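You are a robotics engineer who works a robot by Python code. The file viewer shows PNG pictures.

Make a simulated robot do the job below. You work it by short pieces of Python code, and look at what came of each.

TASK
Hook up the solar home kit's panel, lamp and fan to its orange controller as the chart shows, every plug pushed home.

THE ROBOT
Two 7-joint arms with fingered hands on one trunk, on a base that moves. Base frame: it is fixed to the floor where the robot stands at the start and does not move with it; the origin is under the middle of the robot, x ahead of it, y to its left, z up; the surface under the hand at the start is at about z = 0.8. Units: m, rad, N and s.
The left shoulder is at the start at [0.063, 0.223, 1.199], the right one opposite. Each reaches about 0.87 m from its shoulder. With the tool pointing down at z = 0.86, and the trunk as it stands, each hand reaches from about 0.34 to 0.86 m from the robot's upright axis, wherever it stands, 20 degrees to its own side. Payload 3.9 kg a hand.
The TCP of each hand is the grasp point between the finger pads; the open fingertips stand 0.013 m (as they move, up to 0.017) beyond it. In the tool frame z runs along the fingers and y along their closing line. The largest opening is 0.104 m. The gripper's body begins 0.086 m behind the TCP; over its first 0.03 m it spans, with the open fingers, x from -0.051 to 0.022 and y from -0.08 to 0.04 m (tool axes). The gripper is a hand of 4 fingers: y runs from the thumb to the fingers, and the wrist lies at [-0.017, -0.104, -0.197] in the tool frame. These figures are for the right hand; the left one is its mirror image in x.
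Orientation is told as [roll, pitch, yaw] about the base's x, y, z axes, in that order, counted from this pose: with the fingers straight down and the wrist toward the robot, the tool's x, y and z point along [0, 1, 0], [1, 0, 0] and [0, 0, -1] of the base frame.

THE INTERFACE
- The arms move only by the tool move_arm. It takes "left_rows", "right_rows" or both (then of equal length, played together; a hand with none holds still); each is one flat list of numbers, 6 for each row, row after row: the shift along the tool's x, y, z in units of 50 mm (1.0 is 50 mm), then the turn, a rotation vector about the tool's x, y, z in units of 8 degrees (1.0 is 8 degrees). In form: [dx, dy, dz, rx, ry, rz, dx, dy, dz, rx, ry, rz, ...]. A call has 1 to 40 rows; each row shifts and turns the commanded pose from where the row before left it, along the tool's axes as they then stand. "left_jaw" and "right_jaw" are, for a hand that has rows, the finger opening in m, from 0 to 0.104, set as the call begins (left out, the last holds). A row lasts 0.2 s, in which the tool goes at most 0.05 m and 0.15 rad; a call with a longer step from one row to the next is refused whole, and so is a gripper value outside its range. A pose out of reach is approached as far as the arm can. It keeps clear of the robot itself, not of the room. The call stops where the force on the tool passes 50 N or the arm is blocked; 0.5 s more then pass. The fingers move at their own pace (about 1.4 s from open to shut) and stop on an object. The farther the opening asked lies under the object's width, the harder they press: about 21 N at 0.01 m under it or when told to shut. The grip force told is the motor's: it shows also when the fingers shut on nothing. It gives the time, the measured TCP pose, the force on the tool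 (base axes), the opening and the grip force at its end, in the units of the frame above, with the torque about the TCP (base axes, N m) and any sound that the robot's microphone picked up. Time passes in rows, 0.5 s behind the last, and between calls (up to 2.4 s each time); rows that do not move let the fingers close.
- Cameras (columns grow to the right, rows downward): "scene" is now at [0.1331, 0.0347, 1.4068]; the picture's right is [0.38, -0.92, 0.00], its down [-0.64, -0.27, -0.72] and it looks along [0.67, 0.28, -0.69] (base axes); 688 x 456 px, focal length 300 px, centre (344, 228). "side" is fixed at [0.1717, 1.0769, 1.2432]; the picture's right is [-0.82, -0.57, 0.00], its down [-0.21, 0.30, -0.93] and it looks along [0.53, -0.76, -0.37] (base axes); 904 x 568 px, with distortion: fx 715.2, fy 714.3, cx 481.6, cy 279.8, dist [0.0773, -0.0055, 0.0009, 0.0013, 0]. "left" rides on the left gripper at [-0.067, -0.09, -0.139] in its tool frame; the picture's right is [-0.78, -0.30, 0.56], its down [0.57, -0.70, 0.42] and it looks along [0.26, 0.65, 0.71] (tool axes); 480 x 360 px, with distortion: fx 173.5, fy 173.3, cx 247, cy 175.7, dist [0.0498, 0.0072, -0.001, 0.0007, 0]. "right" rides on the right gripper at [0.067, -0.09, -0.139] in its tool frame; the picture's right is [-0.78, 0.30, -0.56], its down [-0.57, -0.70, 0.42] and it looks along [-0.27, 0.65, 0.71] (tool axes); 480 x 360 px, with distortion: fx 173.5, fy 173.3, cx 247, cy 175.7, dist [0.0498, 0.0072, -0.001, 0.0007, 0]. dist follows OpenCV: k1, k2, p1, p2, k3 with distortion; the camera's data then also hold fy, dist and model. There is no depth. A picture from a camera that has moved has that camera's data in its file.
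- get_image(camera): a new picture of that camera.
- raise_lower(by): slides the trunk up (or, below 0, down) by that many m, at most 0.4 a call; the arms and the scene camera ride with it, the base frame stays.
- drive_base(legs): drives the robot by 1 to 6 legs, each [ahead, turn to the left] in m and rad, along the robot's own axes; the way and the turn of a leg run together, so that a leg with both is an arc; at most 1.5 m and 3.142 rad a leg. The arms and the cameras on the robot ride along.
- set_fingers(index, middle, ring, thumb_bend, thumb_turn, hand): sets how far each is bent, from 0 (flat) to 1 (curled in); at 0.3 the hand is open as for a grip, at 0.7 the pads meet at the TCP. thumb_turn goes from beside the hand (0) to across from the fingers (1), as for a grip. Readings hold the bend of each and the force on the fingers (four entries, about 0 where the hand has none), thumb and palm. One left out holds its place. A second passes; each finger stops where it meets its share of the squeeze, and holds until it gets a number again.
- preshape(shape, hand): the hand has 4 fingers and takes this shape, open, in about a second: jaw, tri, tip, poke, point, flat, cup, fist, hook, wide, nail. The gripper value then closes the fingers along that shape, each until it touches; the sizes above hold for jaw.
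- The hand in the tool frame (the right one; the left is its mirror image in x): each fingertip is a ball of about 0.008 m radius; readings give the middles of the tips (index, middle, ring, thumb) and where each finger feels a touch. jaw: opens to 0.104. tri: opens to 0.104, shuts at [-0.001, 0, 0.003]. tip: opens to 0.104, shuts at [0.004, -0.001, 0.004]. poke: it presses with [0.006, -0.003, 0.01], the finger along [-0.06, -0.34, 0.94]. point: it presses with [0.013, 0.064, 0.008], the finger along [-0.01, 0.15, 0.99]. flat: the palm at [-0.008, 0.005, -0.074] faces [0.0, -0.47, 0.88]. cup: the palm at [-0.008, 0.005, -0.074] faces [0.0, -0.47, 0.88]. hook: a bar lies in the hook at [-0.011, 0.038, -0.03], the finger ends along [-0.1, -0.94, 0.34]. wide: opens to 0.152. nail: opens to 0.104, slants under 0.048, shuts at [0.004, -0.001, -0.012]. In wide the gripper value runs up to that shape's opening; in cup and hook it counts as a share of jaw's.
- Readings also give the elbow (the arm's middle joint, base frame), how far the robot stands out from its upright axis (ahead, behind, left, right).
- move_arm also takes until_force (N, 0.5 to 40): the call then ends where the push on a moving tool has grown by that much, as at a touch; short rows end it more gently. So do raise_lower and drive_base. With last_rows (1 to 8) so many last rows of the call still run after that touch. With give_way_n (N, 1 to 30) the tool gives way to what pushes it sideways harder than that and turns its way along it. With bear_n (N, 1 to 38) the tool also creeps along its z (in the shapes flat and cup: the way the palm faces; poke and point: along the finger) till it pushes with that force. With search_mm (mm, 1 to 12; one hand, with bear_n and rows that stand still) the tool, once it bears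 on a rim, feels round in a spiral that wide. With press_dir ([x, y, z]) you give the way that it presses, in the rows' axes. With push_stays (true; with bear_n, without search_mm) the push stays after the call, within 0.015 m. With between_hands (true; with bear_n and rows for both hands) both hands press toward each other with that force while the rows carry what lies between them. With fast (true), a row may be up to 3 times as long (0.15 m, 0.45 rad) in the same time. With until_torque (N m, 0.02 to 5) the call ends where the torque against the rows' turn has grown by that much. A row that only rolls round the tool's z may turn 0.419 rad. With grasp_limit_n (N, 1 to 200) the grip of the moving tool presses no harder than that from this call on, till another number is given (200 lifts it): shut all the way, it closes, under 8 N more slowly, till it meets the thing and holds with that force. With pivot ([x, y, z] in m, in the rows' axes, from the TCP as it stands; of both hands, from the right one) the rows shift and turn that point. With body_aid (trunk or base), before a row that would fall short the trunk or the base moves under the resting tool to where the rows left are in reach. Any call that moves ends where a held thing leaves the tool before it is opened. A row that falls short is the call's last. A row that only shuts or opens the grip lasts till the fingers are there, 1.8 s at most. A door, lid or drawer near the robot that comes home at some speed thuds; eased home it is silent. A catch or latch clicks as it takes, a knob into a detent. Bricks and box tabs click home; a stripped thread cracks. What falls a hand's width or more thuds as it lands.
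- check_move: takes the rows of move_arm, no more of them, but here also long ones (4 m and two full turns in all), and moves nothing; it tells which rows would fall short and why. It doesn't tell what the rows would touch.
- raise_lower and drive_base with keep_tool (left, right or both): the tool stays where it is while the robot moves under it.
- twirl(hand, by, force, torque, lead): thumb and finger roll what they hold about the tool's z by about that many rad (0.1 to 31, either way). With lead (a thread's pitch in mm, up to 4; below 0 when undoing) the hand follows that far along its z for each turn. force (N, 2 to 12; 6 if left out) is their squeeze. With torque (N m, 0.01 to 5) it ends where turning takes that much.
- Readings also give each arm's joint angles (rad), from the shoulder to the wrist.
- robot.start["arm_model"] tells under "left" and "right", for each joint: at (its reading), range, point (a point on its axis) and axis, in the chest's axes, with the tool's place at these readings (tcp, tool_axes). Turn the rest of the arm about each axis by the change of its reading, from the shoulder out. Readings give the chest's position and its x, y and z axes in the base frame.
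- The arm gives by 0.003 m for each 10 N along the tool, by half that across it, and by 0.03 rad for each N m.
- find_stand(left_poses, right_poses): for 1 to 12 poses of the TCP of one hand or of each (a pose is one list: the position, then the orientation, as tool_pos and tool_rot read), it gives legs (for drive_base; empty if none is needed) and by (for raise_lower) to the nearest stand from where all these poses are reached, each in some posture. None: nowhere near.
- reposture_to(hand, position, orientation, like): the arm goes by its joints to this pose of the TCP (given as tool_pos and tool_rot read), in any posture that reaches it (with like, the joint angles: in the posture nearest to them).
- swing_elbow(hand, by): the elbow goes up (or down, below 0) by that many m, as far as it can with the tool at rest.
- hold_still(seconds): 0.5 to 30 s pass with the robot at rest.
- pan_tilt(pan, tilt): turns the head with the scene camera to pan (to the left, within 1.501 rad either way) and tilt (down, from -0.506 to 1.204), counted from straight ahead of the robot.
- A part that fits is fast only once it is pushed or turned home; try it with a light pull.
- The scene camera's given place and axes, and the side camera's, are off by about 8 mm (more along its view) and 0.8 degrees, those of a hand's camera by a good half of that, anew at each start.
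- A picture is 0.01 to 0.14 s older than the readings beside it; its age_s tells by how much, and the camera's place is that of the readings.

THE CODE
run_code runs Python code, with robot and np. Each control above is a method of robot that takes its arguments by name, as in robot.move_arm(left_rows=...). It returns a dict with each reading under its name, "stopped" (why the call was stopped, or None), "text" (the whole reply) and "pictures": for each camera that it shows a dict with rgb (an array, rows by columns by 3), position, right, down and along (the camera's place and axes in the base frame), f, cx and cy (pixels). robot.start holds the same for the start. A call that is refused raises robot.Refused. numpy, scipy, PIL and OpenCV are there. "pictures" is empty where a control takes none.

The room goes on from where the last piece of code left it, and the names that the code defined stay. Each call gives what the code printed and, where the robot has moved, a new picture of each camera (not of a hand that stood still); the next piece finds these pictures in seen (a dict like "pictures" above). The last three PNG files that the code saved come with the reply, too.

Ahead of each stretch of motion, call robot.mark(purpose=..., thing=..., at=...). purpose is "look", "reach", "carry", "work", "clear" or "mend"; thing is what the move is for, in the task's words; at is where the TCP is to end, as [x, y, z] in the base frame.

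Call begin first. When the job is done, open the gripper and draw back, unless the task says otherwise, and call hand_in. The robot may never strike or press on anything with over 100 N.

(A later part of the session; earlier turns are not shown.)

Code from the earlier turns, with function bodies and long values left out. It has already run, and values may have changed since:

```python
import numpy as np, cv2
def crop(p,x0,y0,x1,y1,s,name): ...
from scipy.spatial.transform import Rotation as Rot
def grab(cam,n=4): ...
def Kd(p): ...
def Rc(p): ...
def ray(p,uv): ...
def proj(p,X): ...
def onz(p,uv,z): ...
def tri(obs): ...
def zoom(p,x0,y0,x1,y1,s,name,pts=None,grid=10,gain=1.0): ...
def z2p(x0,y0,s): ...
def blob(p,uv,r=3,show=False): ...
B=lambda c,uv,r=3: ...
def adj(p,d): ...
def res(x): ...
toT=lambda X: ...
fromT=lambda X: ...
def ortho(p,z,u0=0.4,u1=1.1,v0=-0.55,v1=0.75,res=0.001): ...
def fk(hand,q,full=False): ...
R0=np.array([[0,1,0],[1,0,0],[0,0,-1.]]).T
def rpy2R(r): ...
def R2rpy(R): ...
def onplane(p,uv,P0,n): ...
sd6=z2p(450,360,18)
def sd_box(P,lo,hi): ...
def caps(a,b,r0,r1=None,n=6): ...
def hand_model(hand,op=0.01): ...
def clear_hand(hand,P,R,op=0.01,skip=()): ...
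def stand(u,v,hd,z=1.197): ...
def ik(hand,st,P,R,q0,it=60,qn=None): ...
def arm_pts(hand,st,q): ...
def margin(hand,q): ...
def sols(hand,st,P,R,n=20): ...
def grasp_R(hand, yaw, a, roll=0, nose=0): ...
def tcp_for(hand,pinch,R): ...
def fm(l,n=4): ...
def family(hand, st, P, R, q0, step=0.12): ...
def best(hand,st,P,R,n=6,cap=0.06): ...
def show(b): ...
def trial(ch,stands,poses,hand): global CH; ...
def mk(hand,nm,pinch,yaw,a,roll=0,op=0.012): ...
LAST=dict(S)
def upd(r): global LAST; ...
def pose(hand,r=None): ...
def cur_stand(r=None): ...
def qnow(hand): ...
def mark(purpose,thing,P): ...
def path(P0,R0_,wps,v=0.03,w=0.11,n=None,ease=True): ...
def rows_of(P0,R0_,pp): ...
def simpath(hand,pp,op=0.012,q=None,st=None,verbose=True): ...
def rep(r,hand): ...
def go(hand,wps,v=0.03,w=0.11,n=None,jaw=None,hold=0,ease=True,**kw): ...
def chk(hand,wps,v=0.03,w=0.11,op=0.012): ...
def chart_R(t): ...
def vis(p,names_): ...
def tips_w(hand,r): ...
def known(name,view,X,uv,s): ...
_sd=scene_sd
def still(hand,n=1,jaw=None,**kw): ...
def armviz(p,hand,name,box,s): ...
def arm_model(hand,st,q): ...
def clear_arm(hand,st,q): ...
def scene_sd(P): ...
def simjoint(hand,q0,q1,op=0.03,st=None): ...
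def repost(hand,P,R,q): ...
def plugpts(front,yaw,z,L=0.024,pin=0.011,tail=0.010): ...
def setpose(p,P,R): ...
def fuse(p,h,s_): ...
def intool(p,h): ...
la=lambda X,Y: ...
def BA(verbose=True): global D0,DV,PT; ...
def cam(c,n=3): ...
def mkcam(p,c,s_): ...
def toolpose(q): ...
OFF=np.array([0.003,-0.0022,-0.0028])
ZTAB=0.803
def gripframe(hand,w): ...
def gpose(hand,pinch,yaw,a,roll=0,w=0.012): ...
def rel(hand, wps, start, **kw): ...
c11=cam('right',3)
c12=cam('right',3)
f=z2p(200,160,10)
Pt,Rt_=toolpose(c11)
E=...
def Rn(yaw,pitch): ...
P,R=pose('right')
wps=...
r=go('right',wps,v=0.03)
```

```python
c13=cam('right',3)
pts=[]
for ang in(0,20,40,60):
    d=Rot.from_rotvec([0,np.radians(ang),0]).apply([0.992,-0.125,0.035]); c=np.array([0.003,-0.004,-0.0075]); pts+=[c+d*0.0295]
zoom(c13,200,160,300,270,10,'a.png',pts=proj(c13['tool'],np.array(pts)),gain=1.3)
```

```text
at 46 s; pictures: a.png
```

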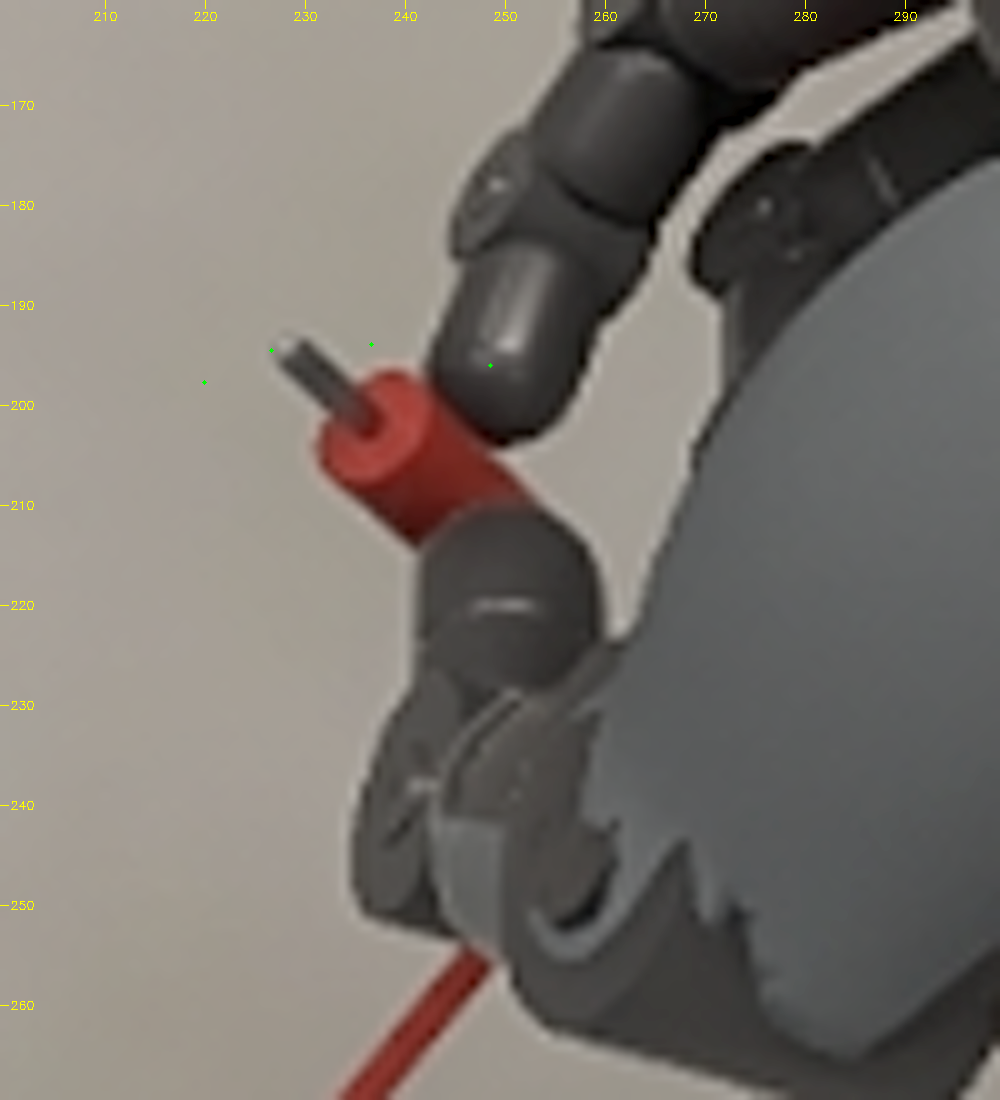

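```python
zoom(c13,230,110,340,290,6,'a.png',gain=1.8)
def hand_model(hand,op=0.01):
    h=op/2+0.006
    parts={'index':np.vstack([caps([0.012,0.024,-0.074],[0.010,0.030+h,-0.038],0.012,0.012),caps([0.010,0.030+h,-0.038],[0.009,0.014+h,-0.016],0.012,0.010),caps([0.009,0.014+h,-0.016],[0.008,h-0.003,-0.012],0.010,0.008)]),
     'thumb':np.vstack([caps([0,-0.032,-0.095],[0,-0.030-h*0.5,-0.055],0.017,0.014),caps([0,-0.030-h*0.5,-0.055],[0,-0.026-h,-0.021],0.013,0.011),caps([0,-0.026-h,-0.021],[0,-h-0.003,-0.013],0.011,0.008)]),
     'curl':np.vstack([caps([-0.012,0.03,-0.08],[-0.012,0.008,-0.038],0.012),caps([-0.039,0.029,-0.081],[-0.037,0.008,-0.04],0.012),caps([-0.012,0.008,-0.038],[-0.012,-0.015,-0.045],0.011),caps([-0.037,0.008,-0.04],[-0.035,-0.015,-0.047],0.011)]),
     'palm':np.vstack([caps([x,0.02,-0.085],[x,-0.045,-0.122],0.015,0.018) for x in(0.007,-0.015,-0.035)]),
     'wrist':caps([-0.017,-0.068,-0.145],[-0.017,-0.104,-0.197],0.036,0.039),
     'cam':np.vstack([caps([0.067,-0.09,-0.139],[0.073,-0.105,-0.156],0.013),caps([0.07,-0.095,-0.145],[0.01,-0.07,-0.145],0.008)])}
    if hand=='left':
        for k in parts: parts[k]=parts[k]*[-1,1,1,1]
    return parts
def npose(hand,pinch,yaw,a,roll=0,skew=7):
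    sg=1 if hand=='right' else -1
    R=grasp_R(hand,yaw,a,roll)@Rot.from_rotvec([0,0,np.radians(skew)*sg]).as_matrix()
    return np.array(pinch)-R@np.array([0.003*sg,-0.003,-0.0075]),R
print(npose('right',[0,0,0],0,0)[1].T@np.array([1,0,0]))
ZS=0.8458
ps=[('FAN a%d'%a,)+npose('left',[0.792,0.066,ZS],0,a)+(0.016,) for a in(3,10)]
for ch in([-0.03,-0.03,0],[0,-0.2,0],[-0.09,-0.1,0],[-0.09,-0.2,0]): trial(ch,[(0.1855,-0.0286,0,1.307)],ps,'left')
CH=np.array([-0.09,-0.2,0])
for nm,P,R,op in ps: print(fm(clear_hand('left',P,R,op),7))
ps=[('USB a%d'%a,)+npose('left',[0.792,0.377,ZS],0,a)+(0.016,) for a in(3,10)]
trial([0,0,0],[(0.1855,-0.0286,0,1.307)],ps,'left')
for nm,P,R,op in ps: print(fm(clear_hand('left',P,R,op),7))
CH=np.array([-0.001,0.052,0])
```

```text
[ 0.9925 -0.1219  0.    ]
[-0.03, -0.03, 0] (0.1855, -0.0286, 0, 1.307) FAN a3 q [ 1.36  0.07 -2.14  0.43 -1.43  1.41 -0.73] clr 28 fore/chart mar 0.39 elbow [0.54 0.12 1.23] | curl/fan 21 cam/fan 24
[-0.03, -0.03, 0] (0.1855, -0.0286, 0, 1.307) FAN a10 q [ 1.39  0.15 -2.07  0.63 -1.59  1.35 -0.52] clr 30 fore/chart mar 0.50 elbow [0.55 0.14 1.24] | curl/fan 26 cam/fan 27
[0, -0.2, 0] (0.1855, -0.0286, 0, 1.307) FAN a3 q [ 1.17  0.13 -1.33  0.48 -2.27  1.59 -0.76] clr 27 hous/chart mar 0.42 elbow [0.53 0.15 1.2 ] | curl/fan 21 cam/fan 24
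[0, -0.2, 0] (0.1855, -0.0286, 0, 1.307) FAN a10 q [ 1.14  0.22 -1.36  0.69 -2.32  1.58 -0.59] clr 8 hous/chart mar 0.43 elbow [0.54 0.18 1.19] | wrist/chart 12 curl/fan 26
[-0.09, -0.1, 0] (0.1855, -0.0286, 0, 1.307) FAN a3 q [ 1.23  0.12 -1.58  0.45 -2.01  1.53 -0.74] clr 52 hous/fan mar 0.41 elbow [0.54 0.14 1.21] | curl/fan 21 cam/fan 24
[-0.09, -0.1, 0] (0.1855, -0.0286, 0, 1.307) FAN a10 q [ 1.23  0.26 -1.8   1.06  1.17 -1.52  2.97] clr -5 fore/chart mar 0.03 elbow [0.54 0.18 1.21] | curl/fan 26 cam/fan 27
[-0.09, -0.2, 0] (0.1855, -0.0286, 0, 1.307) FAN a3 q [ 1.51  0.04 -2.34  0.89  1.9  -1.28  2.8 ] clr 24 fore/chart mar 0.20 elbow [0.55 0.11 1.26] | curl/fan 21 cam/fan 24
[-0.09, -0.2, 0] (0.1855, -0.0286, 0, 1.307) FAN a10 q [ 0.89  0.17 -1.21  0.96  0.53 -1.74  2.74] clr 10 fore/chart mar 0.27 elbow [0.5  0.18 1.13] | curl/fan 26 cam/fan 27
thumb/fan 5 index/fan 5 curl/fan 21 cam/fan 24 index/lamp 27 palm/fan 29 wrist/fan 38
index/fan 6 thumb/fan 7 curl/fan 26 cam/fan 27 index/lamp 29 palm/fan 36 index/table 40
[0, 0, 0] (0.1855, -0.0286, 0, 1.307) USB a3 q [ 1.3   0.77 -2.11  0.82 -1.62  1.1  -0.93] clr 56 hous/lamp mar 0.45 elbow [0.53 0.32 1.27] | curl/ctl 21 palm/ctl 32
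[0, 0, 0] (0.1855, -0.0286, 0, 1.307) USB a10 q [ 0.83  0.89 -1.1   1.02 -2.45  1.36 -0.92] clr 62 hous/chart mar 0.41 elbow [0.47 0.37 1.2 ] | curl/ctl 26 palm/ctl 36
thumb/ctl 5 index/ctl 5 curl/ctl 21 palm/ctl 32 index/table 40 thumb/table 41 cam/lamp 55
index/ctl 6 thumb/ctl 7 curl/ctl 26 palm/ctl 36 index/table 40 thumb/table 40 curl/table 56
at 46 s; pictures: a.png
```

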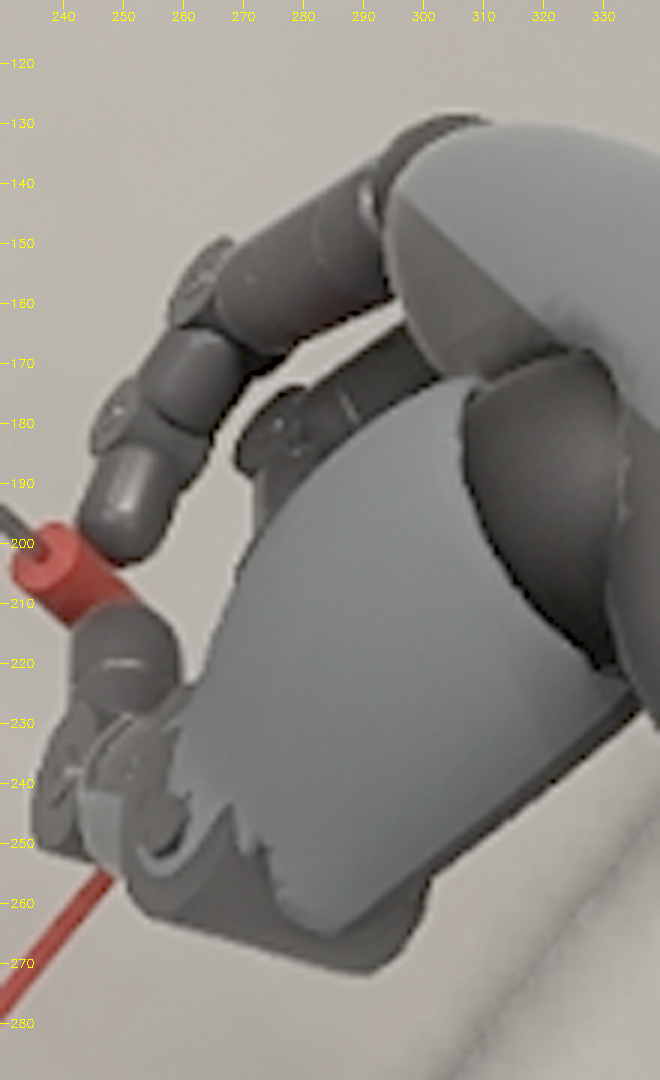

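```python
PF,RF=npose('left',[0.792,0.066,ZS],0,4)
for ch in([-0.03,-0.03,0],[-0.042,-0.01,0],[-0.01,-0.042,0],[-0.08,-0.06,0]):
  CH=np.array(ch)
  for z in(1.22,1.26,1.307):
    st=stand(0.1855,-0.0286,0,z); q,ok=ik('left',st,PF,RF,[1.4,0.2,-2.1,0.7,-1.5,1.35,-0.7]); fam=family('left',st,PF,RF,q,0.05); out=[]
    for q3 in(-1.7,-2.0,-2.3):
        qq=min(fam,key=lambda q:abs(q[2]-q3)); cl=[clear_arm('left',st,qq)]
        for off in([-0.018,0,0],[-0.018,0.02,0.06],[-0.018,0.1,0.08]):
            q2,ok=ik('left',st,PF+off,RF,qq); cl.append(clear_arm('left',st,q2))
        out.append((q3,[int(c[0]*1000) for c in cl],cl[1][1]))
    print(ch,z,np.round(qq,2),out)
CH=np.array([-0.001,0.052,0])
```

```text
[-0.03, -0.03, 0] 1.22 [ 1.68  0.22 -2.31  0.83 -1.19  1.38 -0.63] [(-1.7, [25, 22, 29, 39], 'fore/chart'), (-2.0, [39, 32, 29, 39], 'hous/chart'), (-2.3, [34, 32, 29, 39], 'fore/chart')]
[-0.03, -0.03, 0] 1.26 [ 1.56  0.16 -2.3   0.7  -1.23  1.37 -0.65] [(-1.7, [29, 26, 29, 39], 'fore/chart'), (-2.0, [34, 33, 29, 39], 'hous/chart'), (-2.3, [31, 33, 29, 39], 'hous/chart')]
[-0.03, -0.03, 0] 1.307 [ 1.4   0.06 -2.29  0.47 -1.27  1.36 -0.7 ] [(-1.7, [25, 27, 29, 39], 'fore/chart'), (-2.0, [28, 31, 29, 39], 'fore/chart'), (-2.3, [29, 31, 29, 39], 'fore/chart')]
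[-0.042, -0.01, 0] 1.22 [ 1.68  0.22 -2.31  0.83 -1.19  1.38 -0.63] [(-1.7, [30, 28, 40, 49], 'fore/chart'), (-2.0, [34, 35, 40, 49], 'elbow/chart'), (-2.3, [29, 34, 41, 49], 'elbow/chart')]
[-0.042, -0.01, 0] 1.26 [ 1.56  0.16 -2.3   0.7  -1.23  1.37 -0.65] [(-1.7, [28, 32, 40, 49], 'fore/chart'), (-2.0, [27, 33, 40, 49], 'elbow/chart'), (-2.3, [29, 35, 40, 49], 'elbow/chart')]
[-0.042, -0.01, 0] 1.307 [ 1.4   0.06 -2.29  0.47 -1.27  1.36 -0.7 ] [(-1.7, [20, 24, 40, 49], 'fore/chart'), (-2.0, [24, 28, 40, 49], 'fore/chart'), (-2.3, [27, 31, 40, 49], 'fore/chart')]
[-0.01, -0.042, 0] 1.22 [ 1.68  0.22 -2.31  0.83 -1.19  1.38 -0.63] [(-1.7, [16, 12, 11, 24], 'fore/chart'), (-2.0, [28, 15, 11, 24], 'hous/chart'), (-2.3, [28, 15, 11, 24], 'hous/chart')]
[-0.01, -0.042, 0] 1.26 [ 1.56  0.16 -2.3   0.7  -1.23  1.37 -0.65] [(-1.7, [19, 15, 11, 24], 'hous/chart'), (-2.0, [29, 15, 11, 24], 'hous/chart'), (-2.3, [27, 15, 11, 24], 'hous/chart')]
[-0.01, -0.042, 0] 1.307 [ 1.4   0.06 -2.29  0.47 -1.27  1.36 -0.7 ] [(-1.7, [20, 16, 11, 24], 'hous/chart'), (-2.0, [23, 16, 11, 24], 'hous/chart'), (-2.3, [23, 16, 11, 24], 'hous/chart')]
[-0.08, -0.06, 0] 1.22 [ 1.68  0.22 -2.31  0.83 -1.19  1.38 -0.63] [(-1.7, [48, 47, 77, 83], 'fore/chart'), (-2.0, [50, 53, 77, 83], 'hous/fan'), (-2.3, [50, 54, 77, 83], 'hous/fan')]
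[-0.08, -0.06, 0] 1.26 [ 1.56  0.16 -2.3   0.7  -1.23  1.37 -0.65] [(-1.7, [50, 52, 77, 83], 'fore/chart'), (-2.0, [50, 54, 77, 83], 'hous/fan'), (-2.3, [51, 54, 77, 83], 'hous/fan')]
[-0.08, -0.06, 0] 1.307 [ 1.4   0.06 -2.29  0.47 -1.27  1.36 -0.7 ] [(-1.7, [52, 53, 77, 83], 'fore/chart'), (-2.0, [52, 55, 77, 83], 'hous/fan'), (-2.3, [52, 55, 77, 83], 'hous/fan')]
at 46 s; pictures: none, as the robot has not moved
```

```python
P,R=pose('left')
T=np.array([0.6225,0.1225,0.9692])
mark('carry','the chart, slid to give room at the fan socket',T)
r=go('left',[(P+[-0.006,-0.055,0],R),(T,R)],v=0.01,w=0.1)
c14={c:cam(c,2) for c in['scene','side']}
```

```text
t 49.4 stopped None left P [0.6229 0.1224 0.9696] F [0.6 0.5 0.7] M [-0.04 -0.06  0.06] open 0.0 grip 21.2 q [-0.307, 0.342, 0.038, 2.11, 1.318, -1.178, 0.806] elbow [0.193 0.29  1.04 ] ff [10.7, 6.0, 3.2, 0.1, 19.3, 0.1]
   ['left_touch: [[-0.0068, 0.0, 0.005], [0.0101, -0.0016, 0.0042], [0.03, -0.0009, 0.0007], [0.0001, -0.0045, 0.0026]]', 'right_touch: [[0.0051, 0.0031, -0.0062], -, -, [0.0027, -0.0082, -0.0056]]', "left joints allow a turn about the tool's z of: [3.316, -2.793]"]
at 50 s; pictures: scene, left, side
```

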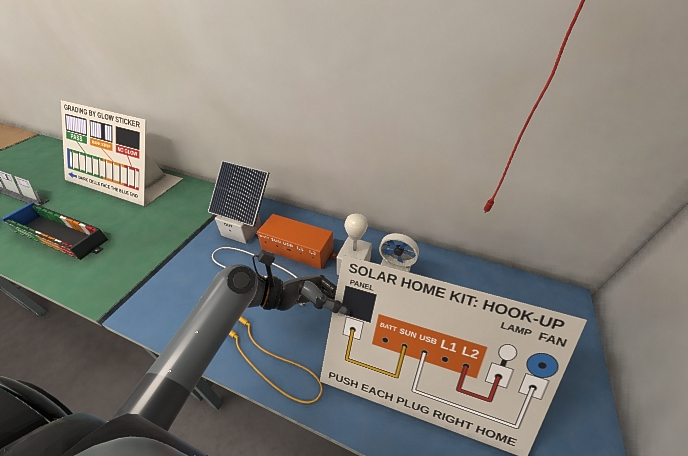

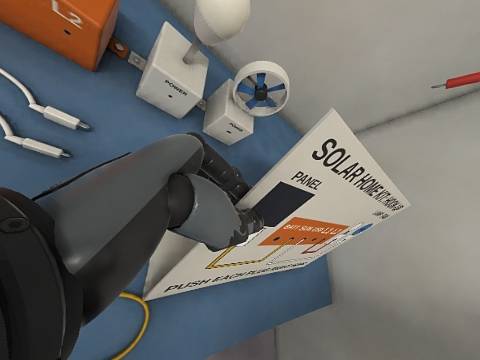

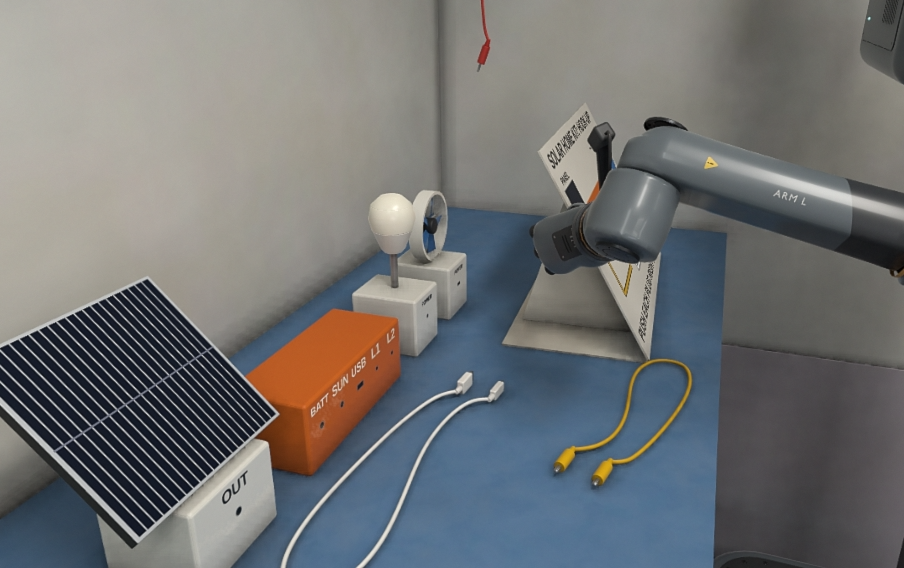

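```python
for n,uv,z in[('TL',(342,257),1.0662),('TR',(586.5,320),1.0662),('BL',(320,381),0.806)]: print(n,toT(onz(c14['scene'],uv,z)))
for n,uv,z in[('TL',(540,150),1.0662),('TR',(585,103),1.0662),('BL',(649,358),0.806),('foot',(502,343),0.804)]: print(n,toT(onz(c14['side'],uv,z)))
c15=cam('left',3)
zoom(c15,0,80,120,180,11,'a.png')
zoom(c14['side'],490,90,720,380,4,'b.png')
```

```text
TL [0.6682 0.1489 1.0662]
TR [ 0.696  -0.2683  1.0662]
BL [0.5249 0.1412 0.806 ]
TL [0.673  0.1491 1.0662]
TR [ 0.6947 -0.2563  1.0662]
BL [0.5242 0.1372 0.806 ]
foot [0.7152 0.1532 0.804 ]
at 50 s; pictures: a.png, b.png
```

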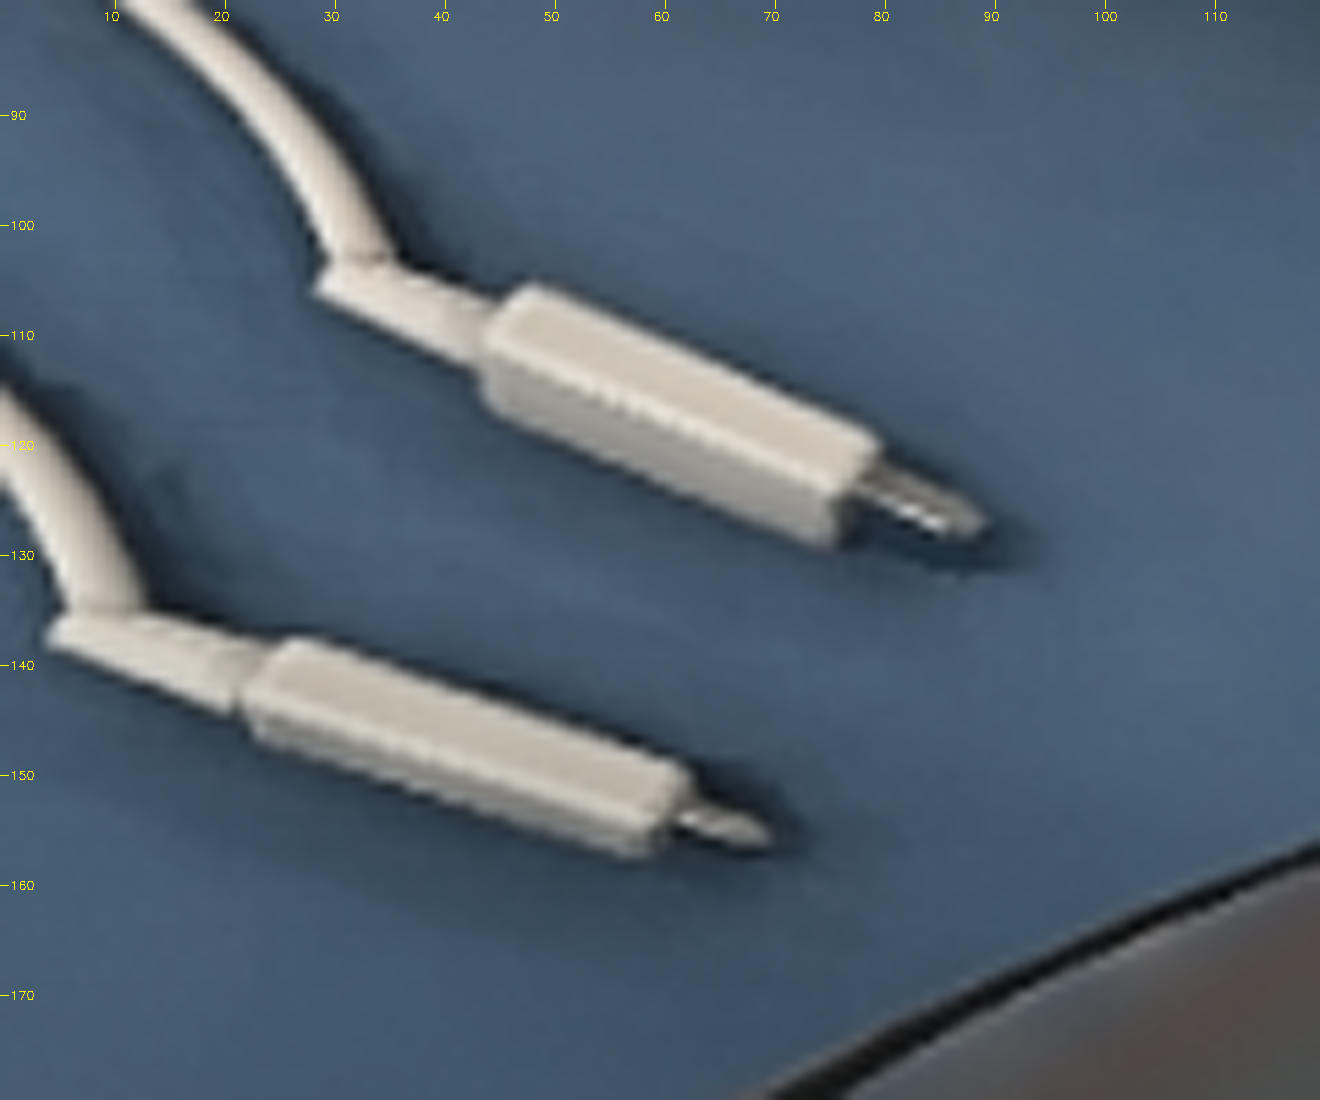

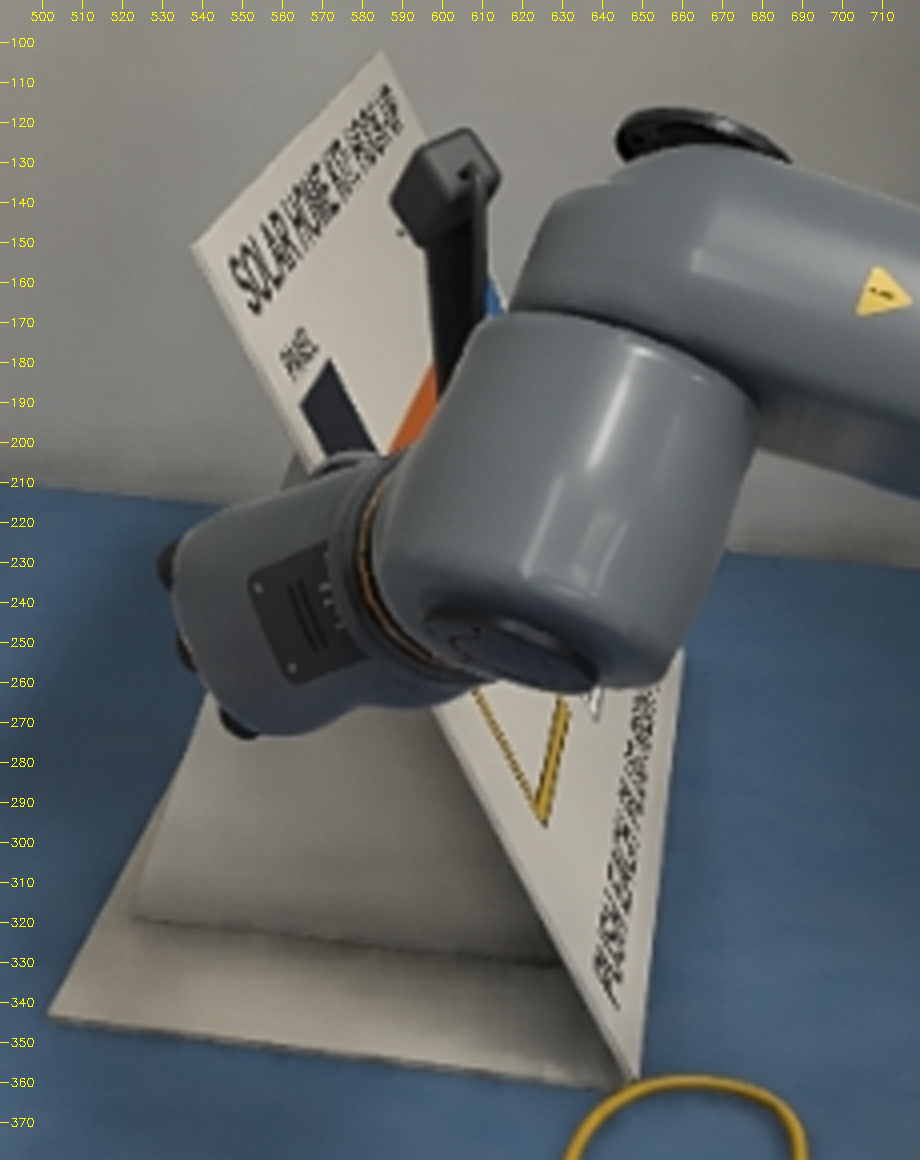

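```python
P,R=pose('left'); R2=Rot.from_euler('z',np.radians(-7)).as_matrix()@R
mark('carry','the chart, squared',P)
r=go('left',[(P+[0.001,0.004,0],R2)],n=4)
c14={c:cam(c,2) for c in['scene','side']}
zoom(c14['scene'],300,230,620,456,4,'a.png',grid=20)
```

```text
t 51.2 stopped None left P [0.6238 0.1254 0.9698] F [-0.5 -0.7  1.2] M [-0.02 -0.03  0.12] open 0.0 grip 20.9 q [-0.225, 0.393, 0.052, 2.026, 1.419, -1.274, 0.74] elbow [0.216 0.305 1.041] ff [12.2, 5.6, 1.4, 0.0, 19.9, 0.1]
   ['left_touch: [[-0.0073, -0.0008, 0.0047], [0.0107, -0.0006, 0.0052], [0.0291, -0.0023, 0.0014], [0.0005, -0.0035, 0.0021]]', 'right_touch: [[0.0049, 0.0034, -0.0061], -, -, [0.0028, -0.0096, -0.005]]', "left joints allow a turn about the tool's z of: [2.094, -2.793]"]
at 52 s; pictures: scene, left, side, a.png
```

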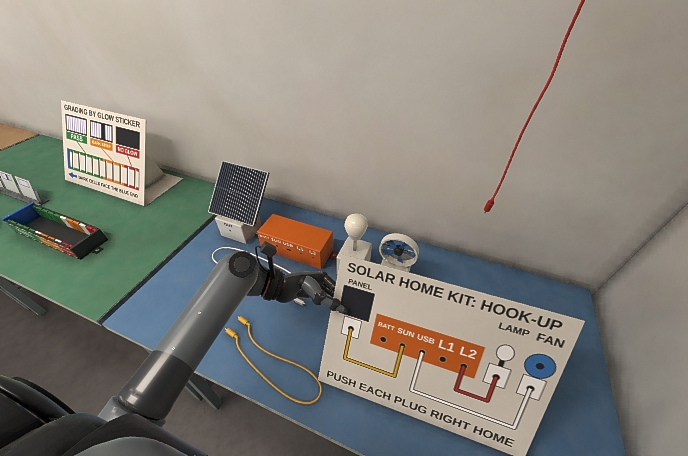

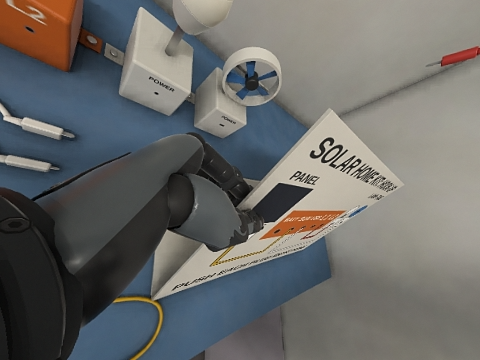

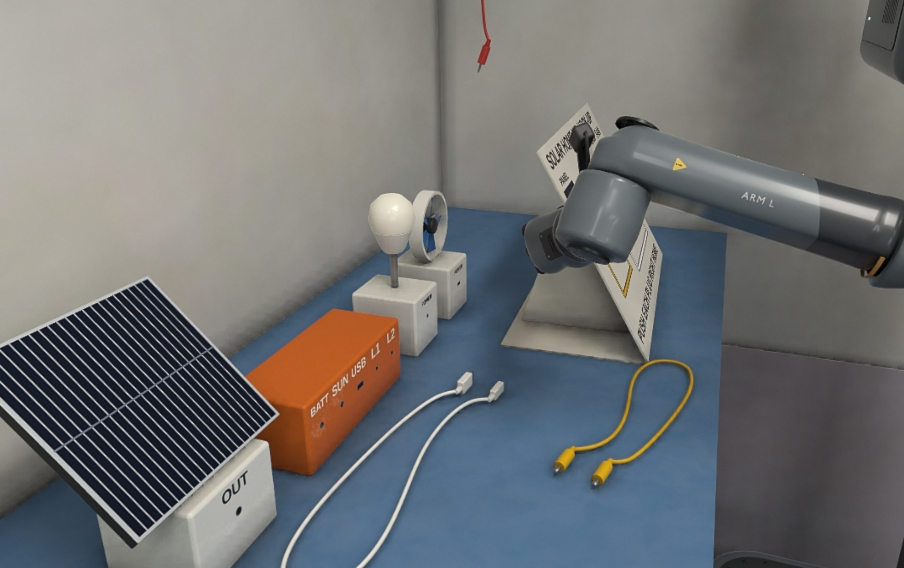

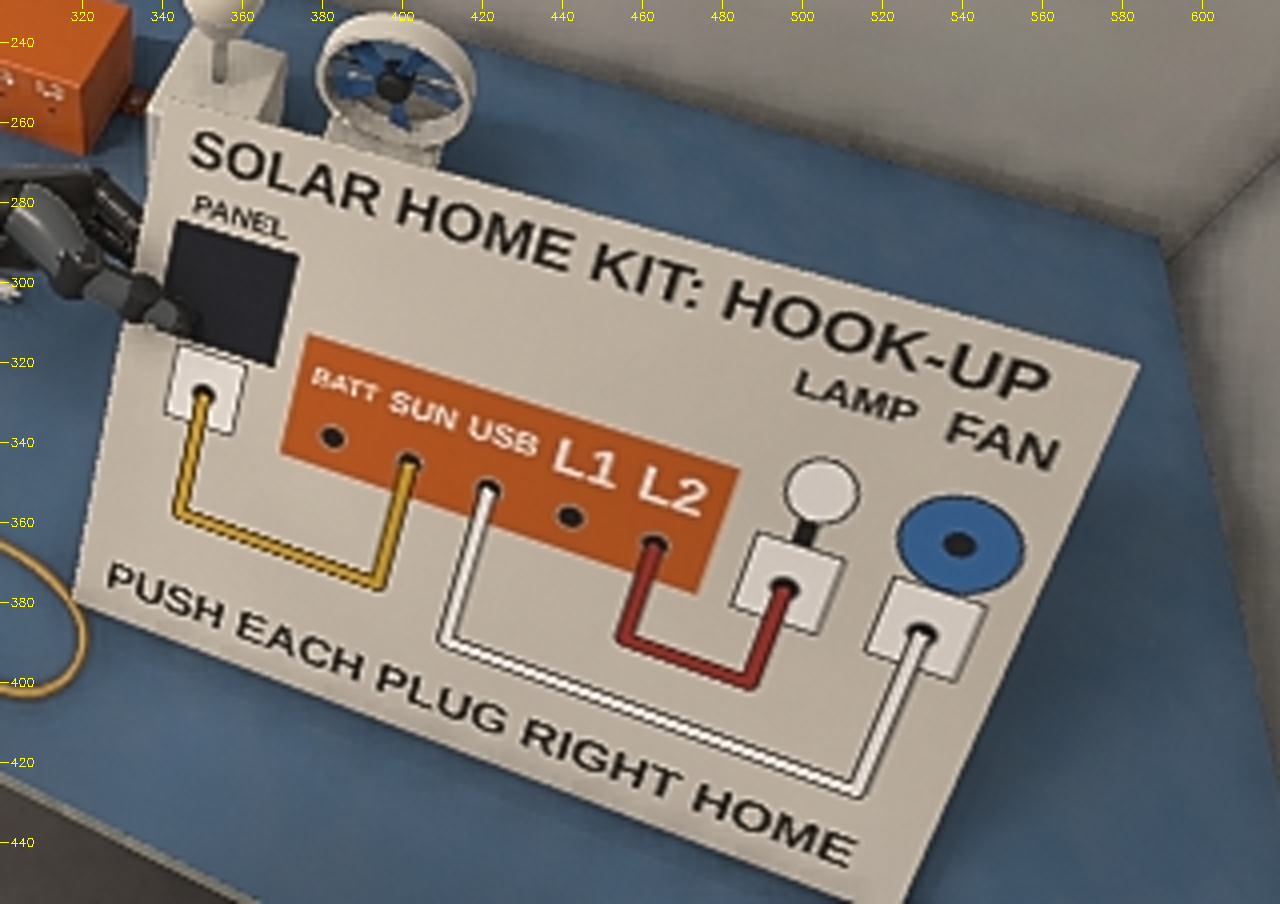

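```python
f=z2p(300,230,4); TL=toT(onz(c14['scene'],f(163,104),1.0662)); TR=toT(onz(c14['scene'],f(1141,364),1.0662)); print(TL,TR)
def setchart(TL,TR):
    global CHT
    a0=np.array([0.7056,0.1765]); b0=np.array([0.7018,-0.2434]); a1=TL[:2]; b1=TR[:2]
    an=np.arctan2(*(b1-a1)[::-1])-np.arctan2(*(b0-a0)[::-1]); Rz=Rot.from_euler('z',an).as_matrix()
    t=np.r_[(a1+b1)/2,0]-Rz@np.r_[(a0+b0)/2,0]; CHT=(Rz,t)
    print('chart turned',np.degrees(an),'centre moved',Rz@[0.65,-0.032,0]+t-[0.65,-0.032,0])
setchart(TL,TR); CH=np.zeros(3)
def scene_sd(P):
    d=_sd(P-OFF); e=_sd((P-CHT[1])@CHT[0]-OFF); d['chart']=e['chart']; d['foot']=e['foot']
    d['wall']=np.minimum(1.045-P[:,0],P[:,1]+0.471); return d
f=z2p(0,80,11)
for n,z,XY in[('A',0.819,[(527,283),(483,330),(883,437),(840,490)]),('C',0.815,[(292,637),(242,690),(693,770),(647,822)]),('Atip',0.817,[(985,517),(940,535)]),('Ctip',0.813,[(772,835)])]:
    print(n,np.array([toT(onz(c15,f(*xy),z)) for xy in XY]))
for n,uv in [('A bottom rear',(240,615)),('A bottom front',(403,435)),('C bottom rear',(818,725)),('C bottom front',(970,555))]: print(n,toT(onz(c14['side'],sd6(*uv),ZTAB)))
st=cur_stand()
PF,RF=npose('left',[0.792,0.066,ZS],0,4)
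q,ok=ik('left',st,PF,RF,[1.4,0.2,-2.1,0.7,-1.5,1.35,-0.7]); qF=min(family('left',st,PF,RF,q,0.05),key=lambda q:abs(q[2]+2.1)); print(qF,clear_arm('left',st,qF))
PC,RC=npose('left',[0.665,0.28,ZTAB+0.005],-93,2)
back=[(PF+[-0.016,0,0],RF),(PF+[-0.016,0.02,0.06],RF),npose('left',[0.765,0.19,0.925],-20,4),npose('left',[0.70,0.27,0.87],-65,3),(PC+[0,0,0.03],RC),(PC,RC)]
for q0 in(qF,qF+[0,0,0,0,np.pi,-2*qF[5],np.pi]):
    qq=simpath('left',path(PF,RF,back),q=q0,op=0.016)
print(qnow('left'))
```

```text
[0.6703 0.1534 1.0662] [ 0.6938 -0.2656  1.0662]
chart turned 3.7292744165236744 centre moved [-0.0216 -0.0261  0.    ]
A [[0.7282 0.289  0.819 ]
 [0.7217 0.2898 0.819 ]
 [0.7262 0.2644 0.819 ]
 [0.7185 0.2655 0.819 ]]
C [[0.6878 0.2905 0.815 ]
 [0.6818 0.2912 0.815 ]
 [0.6855 0.2661 0.815 ]
 [0.6791 0.2671 0.815 ]]
Atip [[0.7223 0.2553 0.817 ]
 [0.7184 0.2578 0.817 ]]
Ctip [[0.6816 0.2595 0.813 ]]
A bottom rear [0.7219 0.2917 0.803 ]
A bottom front [0.7193 0.2664 0.803 ]
C bottom rear [0.6821 0.2927 0.803 ]
C bottom front [0.6789 0.2693 0.803 ]
[ 1.3646  0.0926 -2.0946  0.4735 -1.4839  1.4097 -0.6922] (0.0284, 'fore/chart')
left rows 21 fail 0 arm (-0.0103, 'hous/chart', 9) hand (-0.029155466893597076, 'wrist', 'chart', 9) margin 0.03 q [ 1.    1.29 -1.76  1.74 -2.83  0.52 -1.44] elbow [0.425 0.438 1.282]
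left rows 21 fail 0 arm (-0.0398, 'hous/chart', 2) hand (-0.029155466893597076, 'wrist', 'chart', 9) margin 0.03 q [ 1.28  1.17 -2.44  1.71 -0.42 -0.53  2.69] elbow [0.462 0.413 1.307]
[-0.225  0.393  0.052  2.026  1.419 -1.274  0.74 ]
at 52 s; pictures: none, as the robot has not moved
```

```python
for z in(1.307,1.26):
    st=stand(0.1855,-0.0286,0,z); allq=[]
    for q in sols('left',st,PC,RC,14):
        if any(np.abs(q-a).max()<0.3 for a in allq): continue
        fam=family('left',st,PC,RC,q,0.3); allq+=fam
    print(z)
    for q in sorted([q for q in allq if q[5]>0],key=lambda q:q[2]): print(np.round(q,2),np.round(arm_pts('left',st,q)[3],2),clear_arm('left',st,q))
```

```text
1.307
[ 1.    1.28 -1.75  1.74 -2.83  0.52 -1.44] [0.42 0.44 1.28] (0.1062, 'hous/chart')
[ 0.86  1.31 -1.58  1.73 -2.78  0.52 -1.58] [0.41 0.45 1.27] (0.1161, 'hous/chart')
[ 0.7   1.31 -1.39  1.72 -2.72  0.53 -1.73] [0.39 0.45 1.25] (0.1199, 'hous/chart')
[ 0.54  1.3  -1.19  1.71 -2.67  0.54 -1.88] [0.37 0.46 1.24] (0.1182, 'hous/chart')
[ 0.38  1.26 -1.    1.7  -2.63  0.56 -2.03] [0.35 0.46 1.22] (0.1166, 'hous/chart')
[ 0.23  1.21 -0.8   1.69 -2.59  0.59 -2.19] [0.33 0.45 1.19] (0.115, 'hous/chart')
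[ 0.1   1.12 -0.62  1.68 -2.57  0.62 -2.35] [0.3  0.45 1.17] (0.1134, 'hous/chart')
[-0.01  1.01 -0.44  1.67 -2.56  0.66 -2.52] [0.28 0.43 1.14] (0.112, 'hous/chart')
[-0.1   0.87 -0.28  1.66 -2.56  0.71 -2.71] [0.26 0.41 1.11] (0.1108, 'hous/chart')
[-0.16  0.7  -0.13  1.66 -2.58  0.77 -2.89] [0.24 0.38 1.08] (0.1099, 'hous/chart')
[-0.18  0.63 -0.07  1.66 -2.6   0.8  -2.97] [0.23 0.36 1.07] (0.1095, 'hous/chart')
1.26
[ 1.39  1.3  -2.14  1.87 -2.83  0.52 -1.24] [0.45 0.42 1.3 ] (0.0925, 'hous/chart')
[ 1.3   1.34 -2.03  1.86 -2.79  0.53 -1.34] [0.44 0.43 1.29] (0.0993, 'hous/chart')
[ 1.15  1.39 -1.85  1.86 -2.72  0.53 -1.5 ] [0.42 0.44 1.27] (0.1101, 'hous/chart')
[ 0.99  1.42 -1.65  1.85 -2.67  0.54 -1.63] [0.4  0.45 1.26] (0.1195, 'hous/chart')
[ 0.81  1.43 -1.45  1.84 -2.62  0.56 -1.76] [0.38 0.46 1.24] (0.1195, 'hous/chart')
[ 0.64  1.42 -1.24  1.83 -2.57  0.57 -1.88] [0.37 0.46 1.23] (0.1182, 'hous/chart')
[ 0.47  1.39 -1.04  1.82 -2.54  0.6  -2.01] [0.35 0.47 1.21] (0.1168, 'hous/chart')
[ 0.3   1.34 -0.84  1.81 -2.51  0.63 -2.13] [0.33 0.47 1.19] (0.1155, 'hous/chart')
[ 0.15  1.27 -0.64  1.8  -2.49  0.67 -2.27] [0.31 0.46 1.16] (0.1141, 'hous/chart')
[ 0.02  1.16 -0.46  1.8  -2.49  0.72 -2.43] [0.29 0.45 1.13] (0.1128, 'hous/chart')
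[-0.08  1.02 -0.29  1.79 -2.5   0.78 -2.59] [0.26 0.44 1.1 ] (0.1115, 'hous/chart')
[-0.15  0.85 -0.15  1.79 -2.53  0.85 -2.76] [0.24 0.41 1.06] (0.1105, 'hous/chart')
[-0.2   0.67 -0.02  1.79 -2.57  0.91 -2.94] [0.23 0.37 1.03] (0.1097, 'hous/chart')
[-0.21  0.26  0.24  1.82 -2.7   1.04  2.97] [0.22 0.28 0.98] (0.1092, 'hous/chart')
[-0.19  0.1   0.34  1.83 -2.76  1.08  2.82] [0.22 0.23 0.97] (0.1093, 'hous/chart')
[-0.15 -0.09  0.47  1.84 -2.83  1.12  2.65] [0.24 0.18 0.97] (0.1099, 'hous/chart')
at 52 s; pictures: none, as the robot has not moved
```

```python
st=stand(0.1855,-0.0286,0,1.257)
def carryF(PC,RC):
    return [(PC+[0.005,0,0.04],RC),npose('left',[0.72,0.31,0.89],-50,3),npose('left',[0.762,0.28,0.925],-5,4),npose('left',[0.768,0.20,0.925],0,4),npose('left',[0.772,0.085,0.915],0,4),npose('left',[0.775,0.066,0.87],0,4),npose('left',[0.775,0.066,ZS],0,4)]
for q0 in([1.15,1.39,-1.85,1.86,-2.72,0.53,-1.5],[0.81,1.43,-1.45,1.84,-2.62,0.56,-1.76]):
    q,ok=ik('left',st,PC,RC,q0); pp=path(PC,RC,carryF(PC,RC)); simpath('left',pp,q=q,st=st,op=0.016)
    out=[]
    for i,(p_,r_) in enumerate(pp):
        q,ok=ik('left',st,p_,r_,q)
        if i%2==0: out.append((i,int(clear_arm('left',st,q)[0]*1000),fm(clear_hand('left',p_,r_,0.016),1)))
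    print(out)
P,R=pose('left'); Pb=P+[-0.005,0.075,-0.05+0.02]
qb,ok=ik('left',st,Pb,R,qnow('left')); print(qb)
Ph,Rh=npose('left',[0.672,0.285,0.875],-93,2)
qh,ok=ik('left',st,Ph,Rh,[0.99,1.42,-1.65,1.85,-2.67,0.54,-1.63]); print(qh,simjoint('left',qb,qh,op=0.09,st=st))
for t in np.linspace(0,1,9):
    p,r=fk('left',qb*(1-t)+qh*t); print(np.round(st[1]@p+st[0],3),np.round(r[:,2],2))
P,R=pose('right')
for tgt,Rr in[([0.86,-0.19,1.55],Rn(-15,40)),([0.86,-0.17,1.60],Rn(-10,45))]:
    simpath('right',path(P-[0,0,0.05],R,[(tgt,Rr)]),st=st)
```

```text
left rows 27 fail 0 arm (0.0122, 'hous/chart', 13) hand (0.014817201611246951, 'index', 'table', 0) margin 0.19 q [ 1.3   0.33 -1.58  0.84 -1.98  1.65 -0.58] elbow [0.555 0.193 1.191]
[(0, 113, 'index/table 15'), (2, 117, 'index/table 44'), (4, 106, 'cam/chart 36'), (6, 90, 'cam/chart 25'), (8, 71, 'cam/chart 31'), (10, 44, 'cam/chart 47'), (12, 18, 'wrist/chart 26'), (14, 12, 'wrist/chart 25'), (16, 27, 'wrist/chart 33'), (18, 33, 'wrist/chart 31'), (20, 32, 'wrist/chart 31'), (22, 26, 'wrist/chart 29'), (24, 17, 'index/fan 24'), (26, 19, 'thumb/fan 22')]
left rows 27 fail 0 arm (-0.0021, 'fore/chart', 26) hand (0.014817201611246951, 'index', 'table', 0) margin 0.11 q [ 1.14  0.33 -1.24  0.88 -2.32  1.78 -0.65] elbow [0.542 0.204 1.156]
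[(0, 120, 'index/table 15'), (2, 119, 'index/table 44'), (4, 105, 'cam/chart 36'), (6, 88, 'cam/chart 25'), (8, 70, 'cam/chart 31'), (10, 43, 'cam/chart 47'), (12, 17, 'wrist/chart 26'), (14, 12, 'wrist/chart 25'), (16, 27, 'wrist/chart 33'), (18, 33, 'wrist/chart 31'), (20, 32, 'wrist/chart 31'), (22, 26, 'wrist/chart 29'), (24, 18, 'index/fan 24'), (26, -2, 'thumb/fan 22')]
[-0.2177  0.4841  0.2291  1.9639  1.5865 -1.3969  0.6873]
[ 1.1589  1.5725 -1.7072  1.9514 -2.4169  0.5394 -1.8341] ((0.0139, 'hous/chart', np.float64(0.55)), (-0.019717002016005927, 'palm', 'chart', np.float64(0.8)))
[0.619 0.2   0.94 ] [-0.22 -0.96 -0.18]
[0.702 0.219 0.906] [-0.12 -0.59 -0.8 ]
[0.793 0.246 0.949] [ 0.28  0.04 -0.96]
[0.857 0.225 1.055] [ 0.77  0.41 -0.48]
[0.858 0.137 1.151] [0.96 0.16 0.24]
[0.798 0.034 1.156] [ 0.69 -0.51  0.51]
[0.723 0.004 1.058] [ 0.25 -0.97  0.07]
[0.68  0.099 0.93 ] [-0.02 -0.76 -0.65]
[0.675 0.288 0.867] [-0.   -0.03 -1.  ]
right rows 7 fail 0 arm (0.0417, 'elbow/wall', 6) hand (0.16292787667239728, 'index', 'wall', 6) margin 0.39 q [ 2.51  1.06 -1.84  1.21 -1.8   1.12 -2.21] elbow [ 0.408 -0.359  1.518]
right rows 7 fail 0 arm (0.0527, 'elbow/wall', 6) hand (0.16647352399779736, 'index', 'wall', 6) margin 0.39 q [ 2.52  1.03 -1.79  1.12 -1.79  1.04 -2.3 ] elbow [ 0.408 -0.349  1.523]
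at 52 s; pictures: none, as the robot has not moved
```

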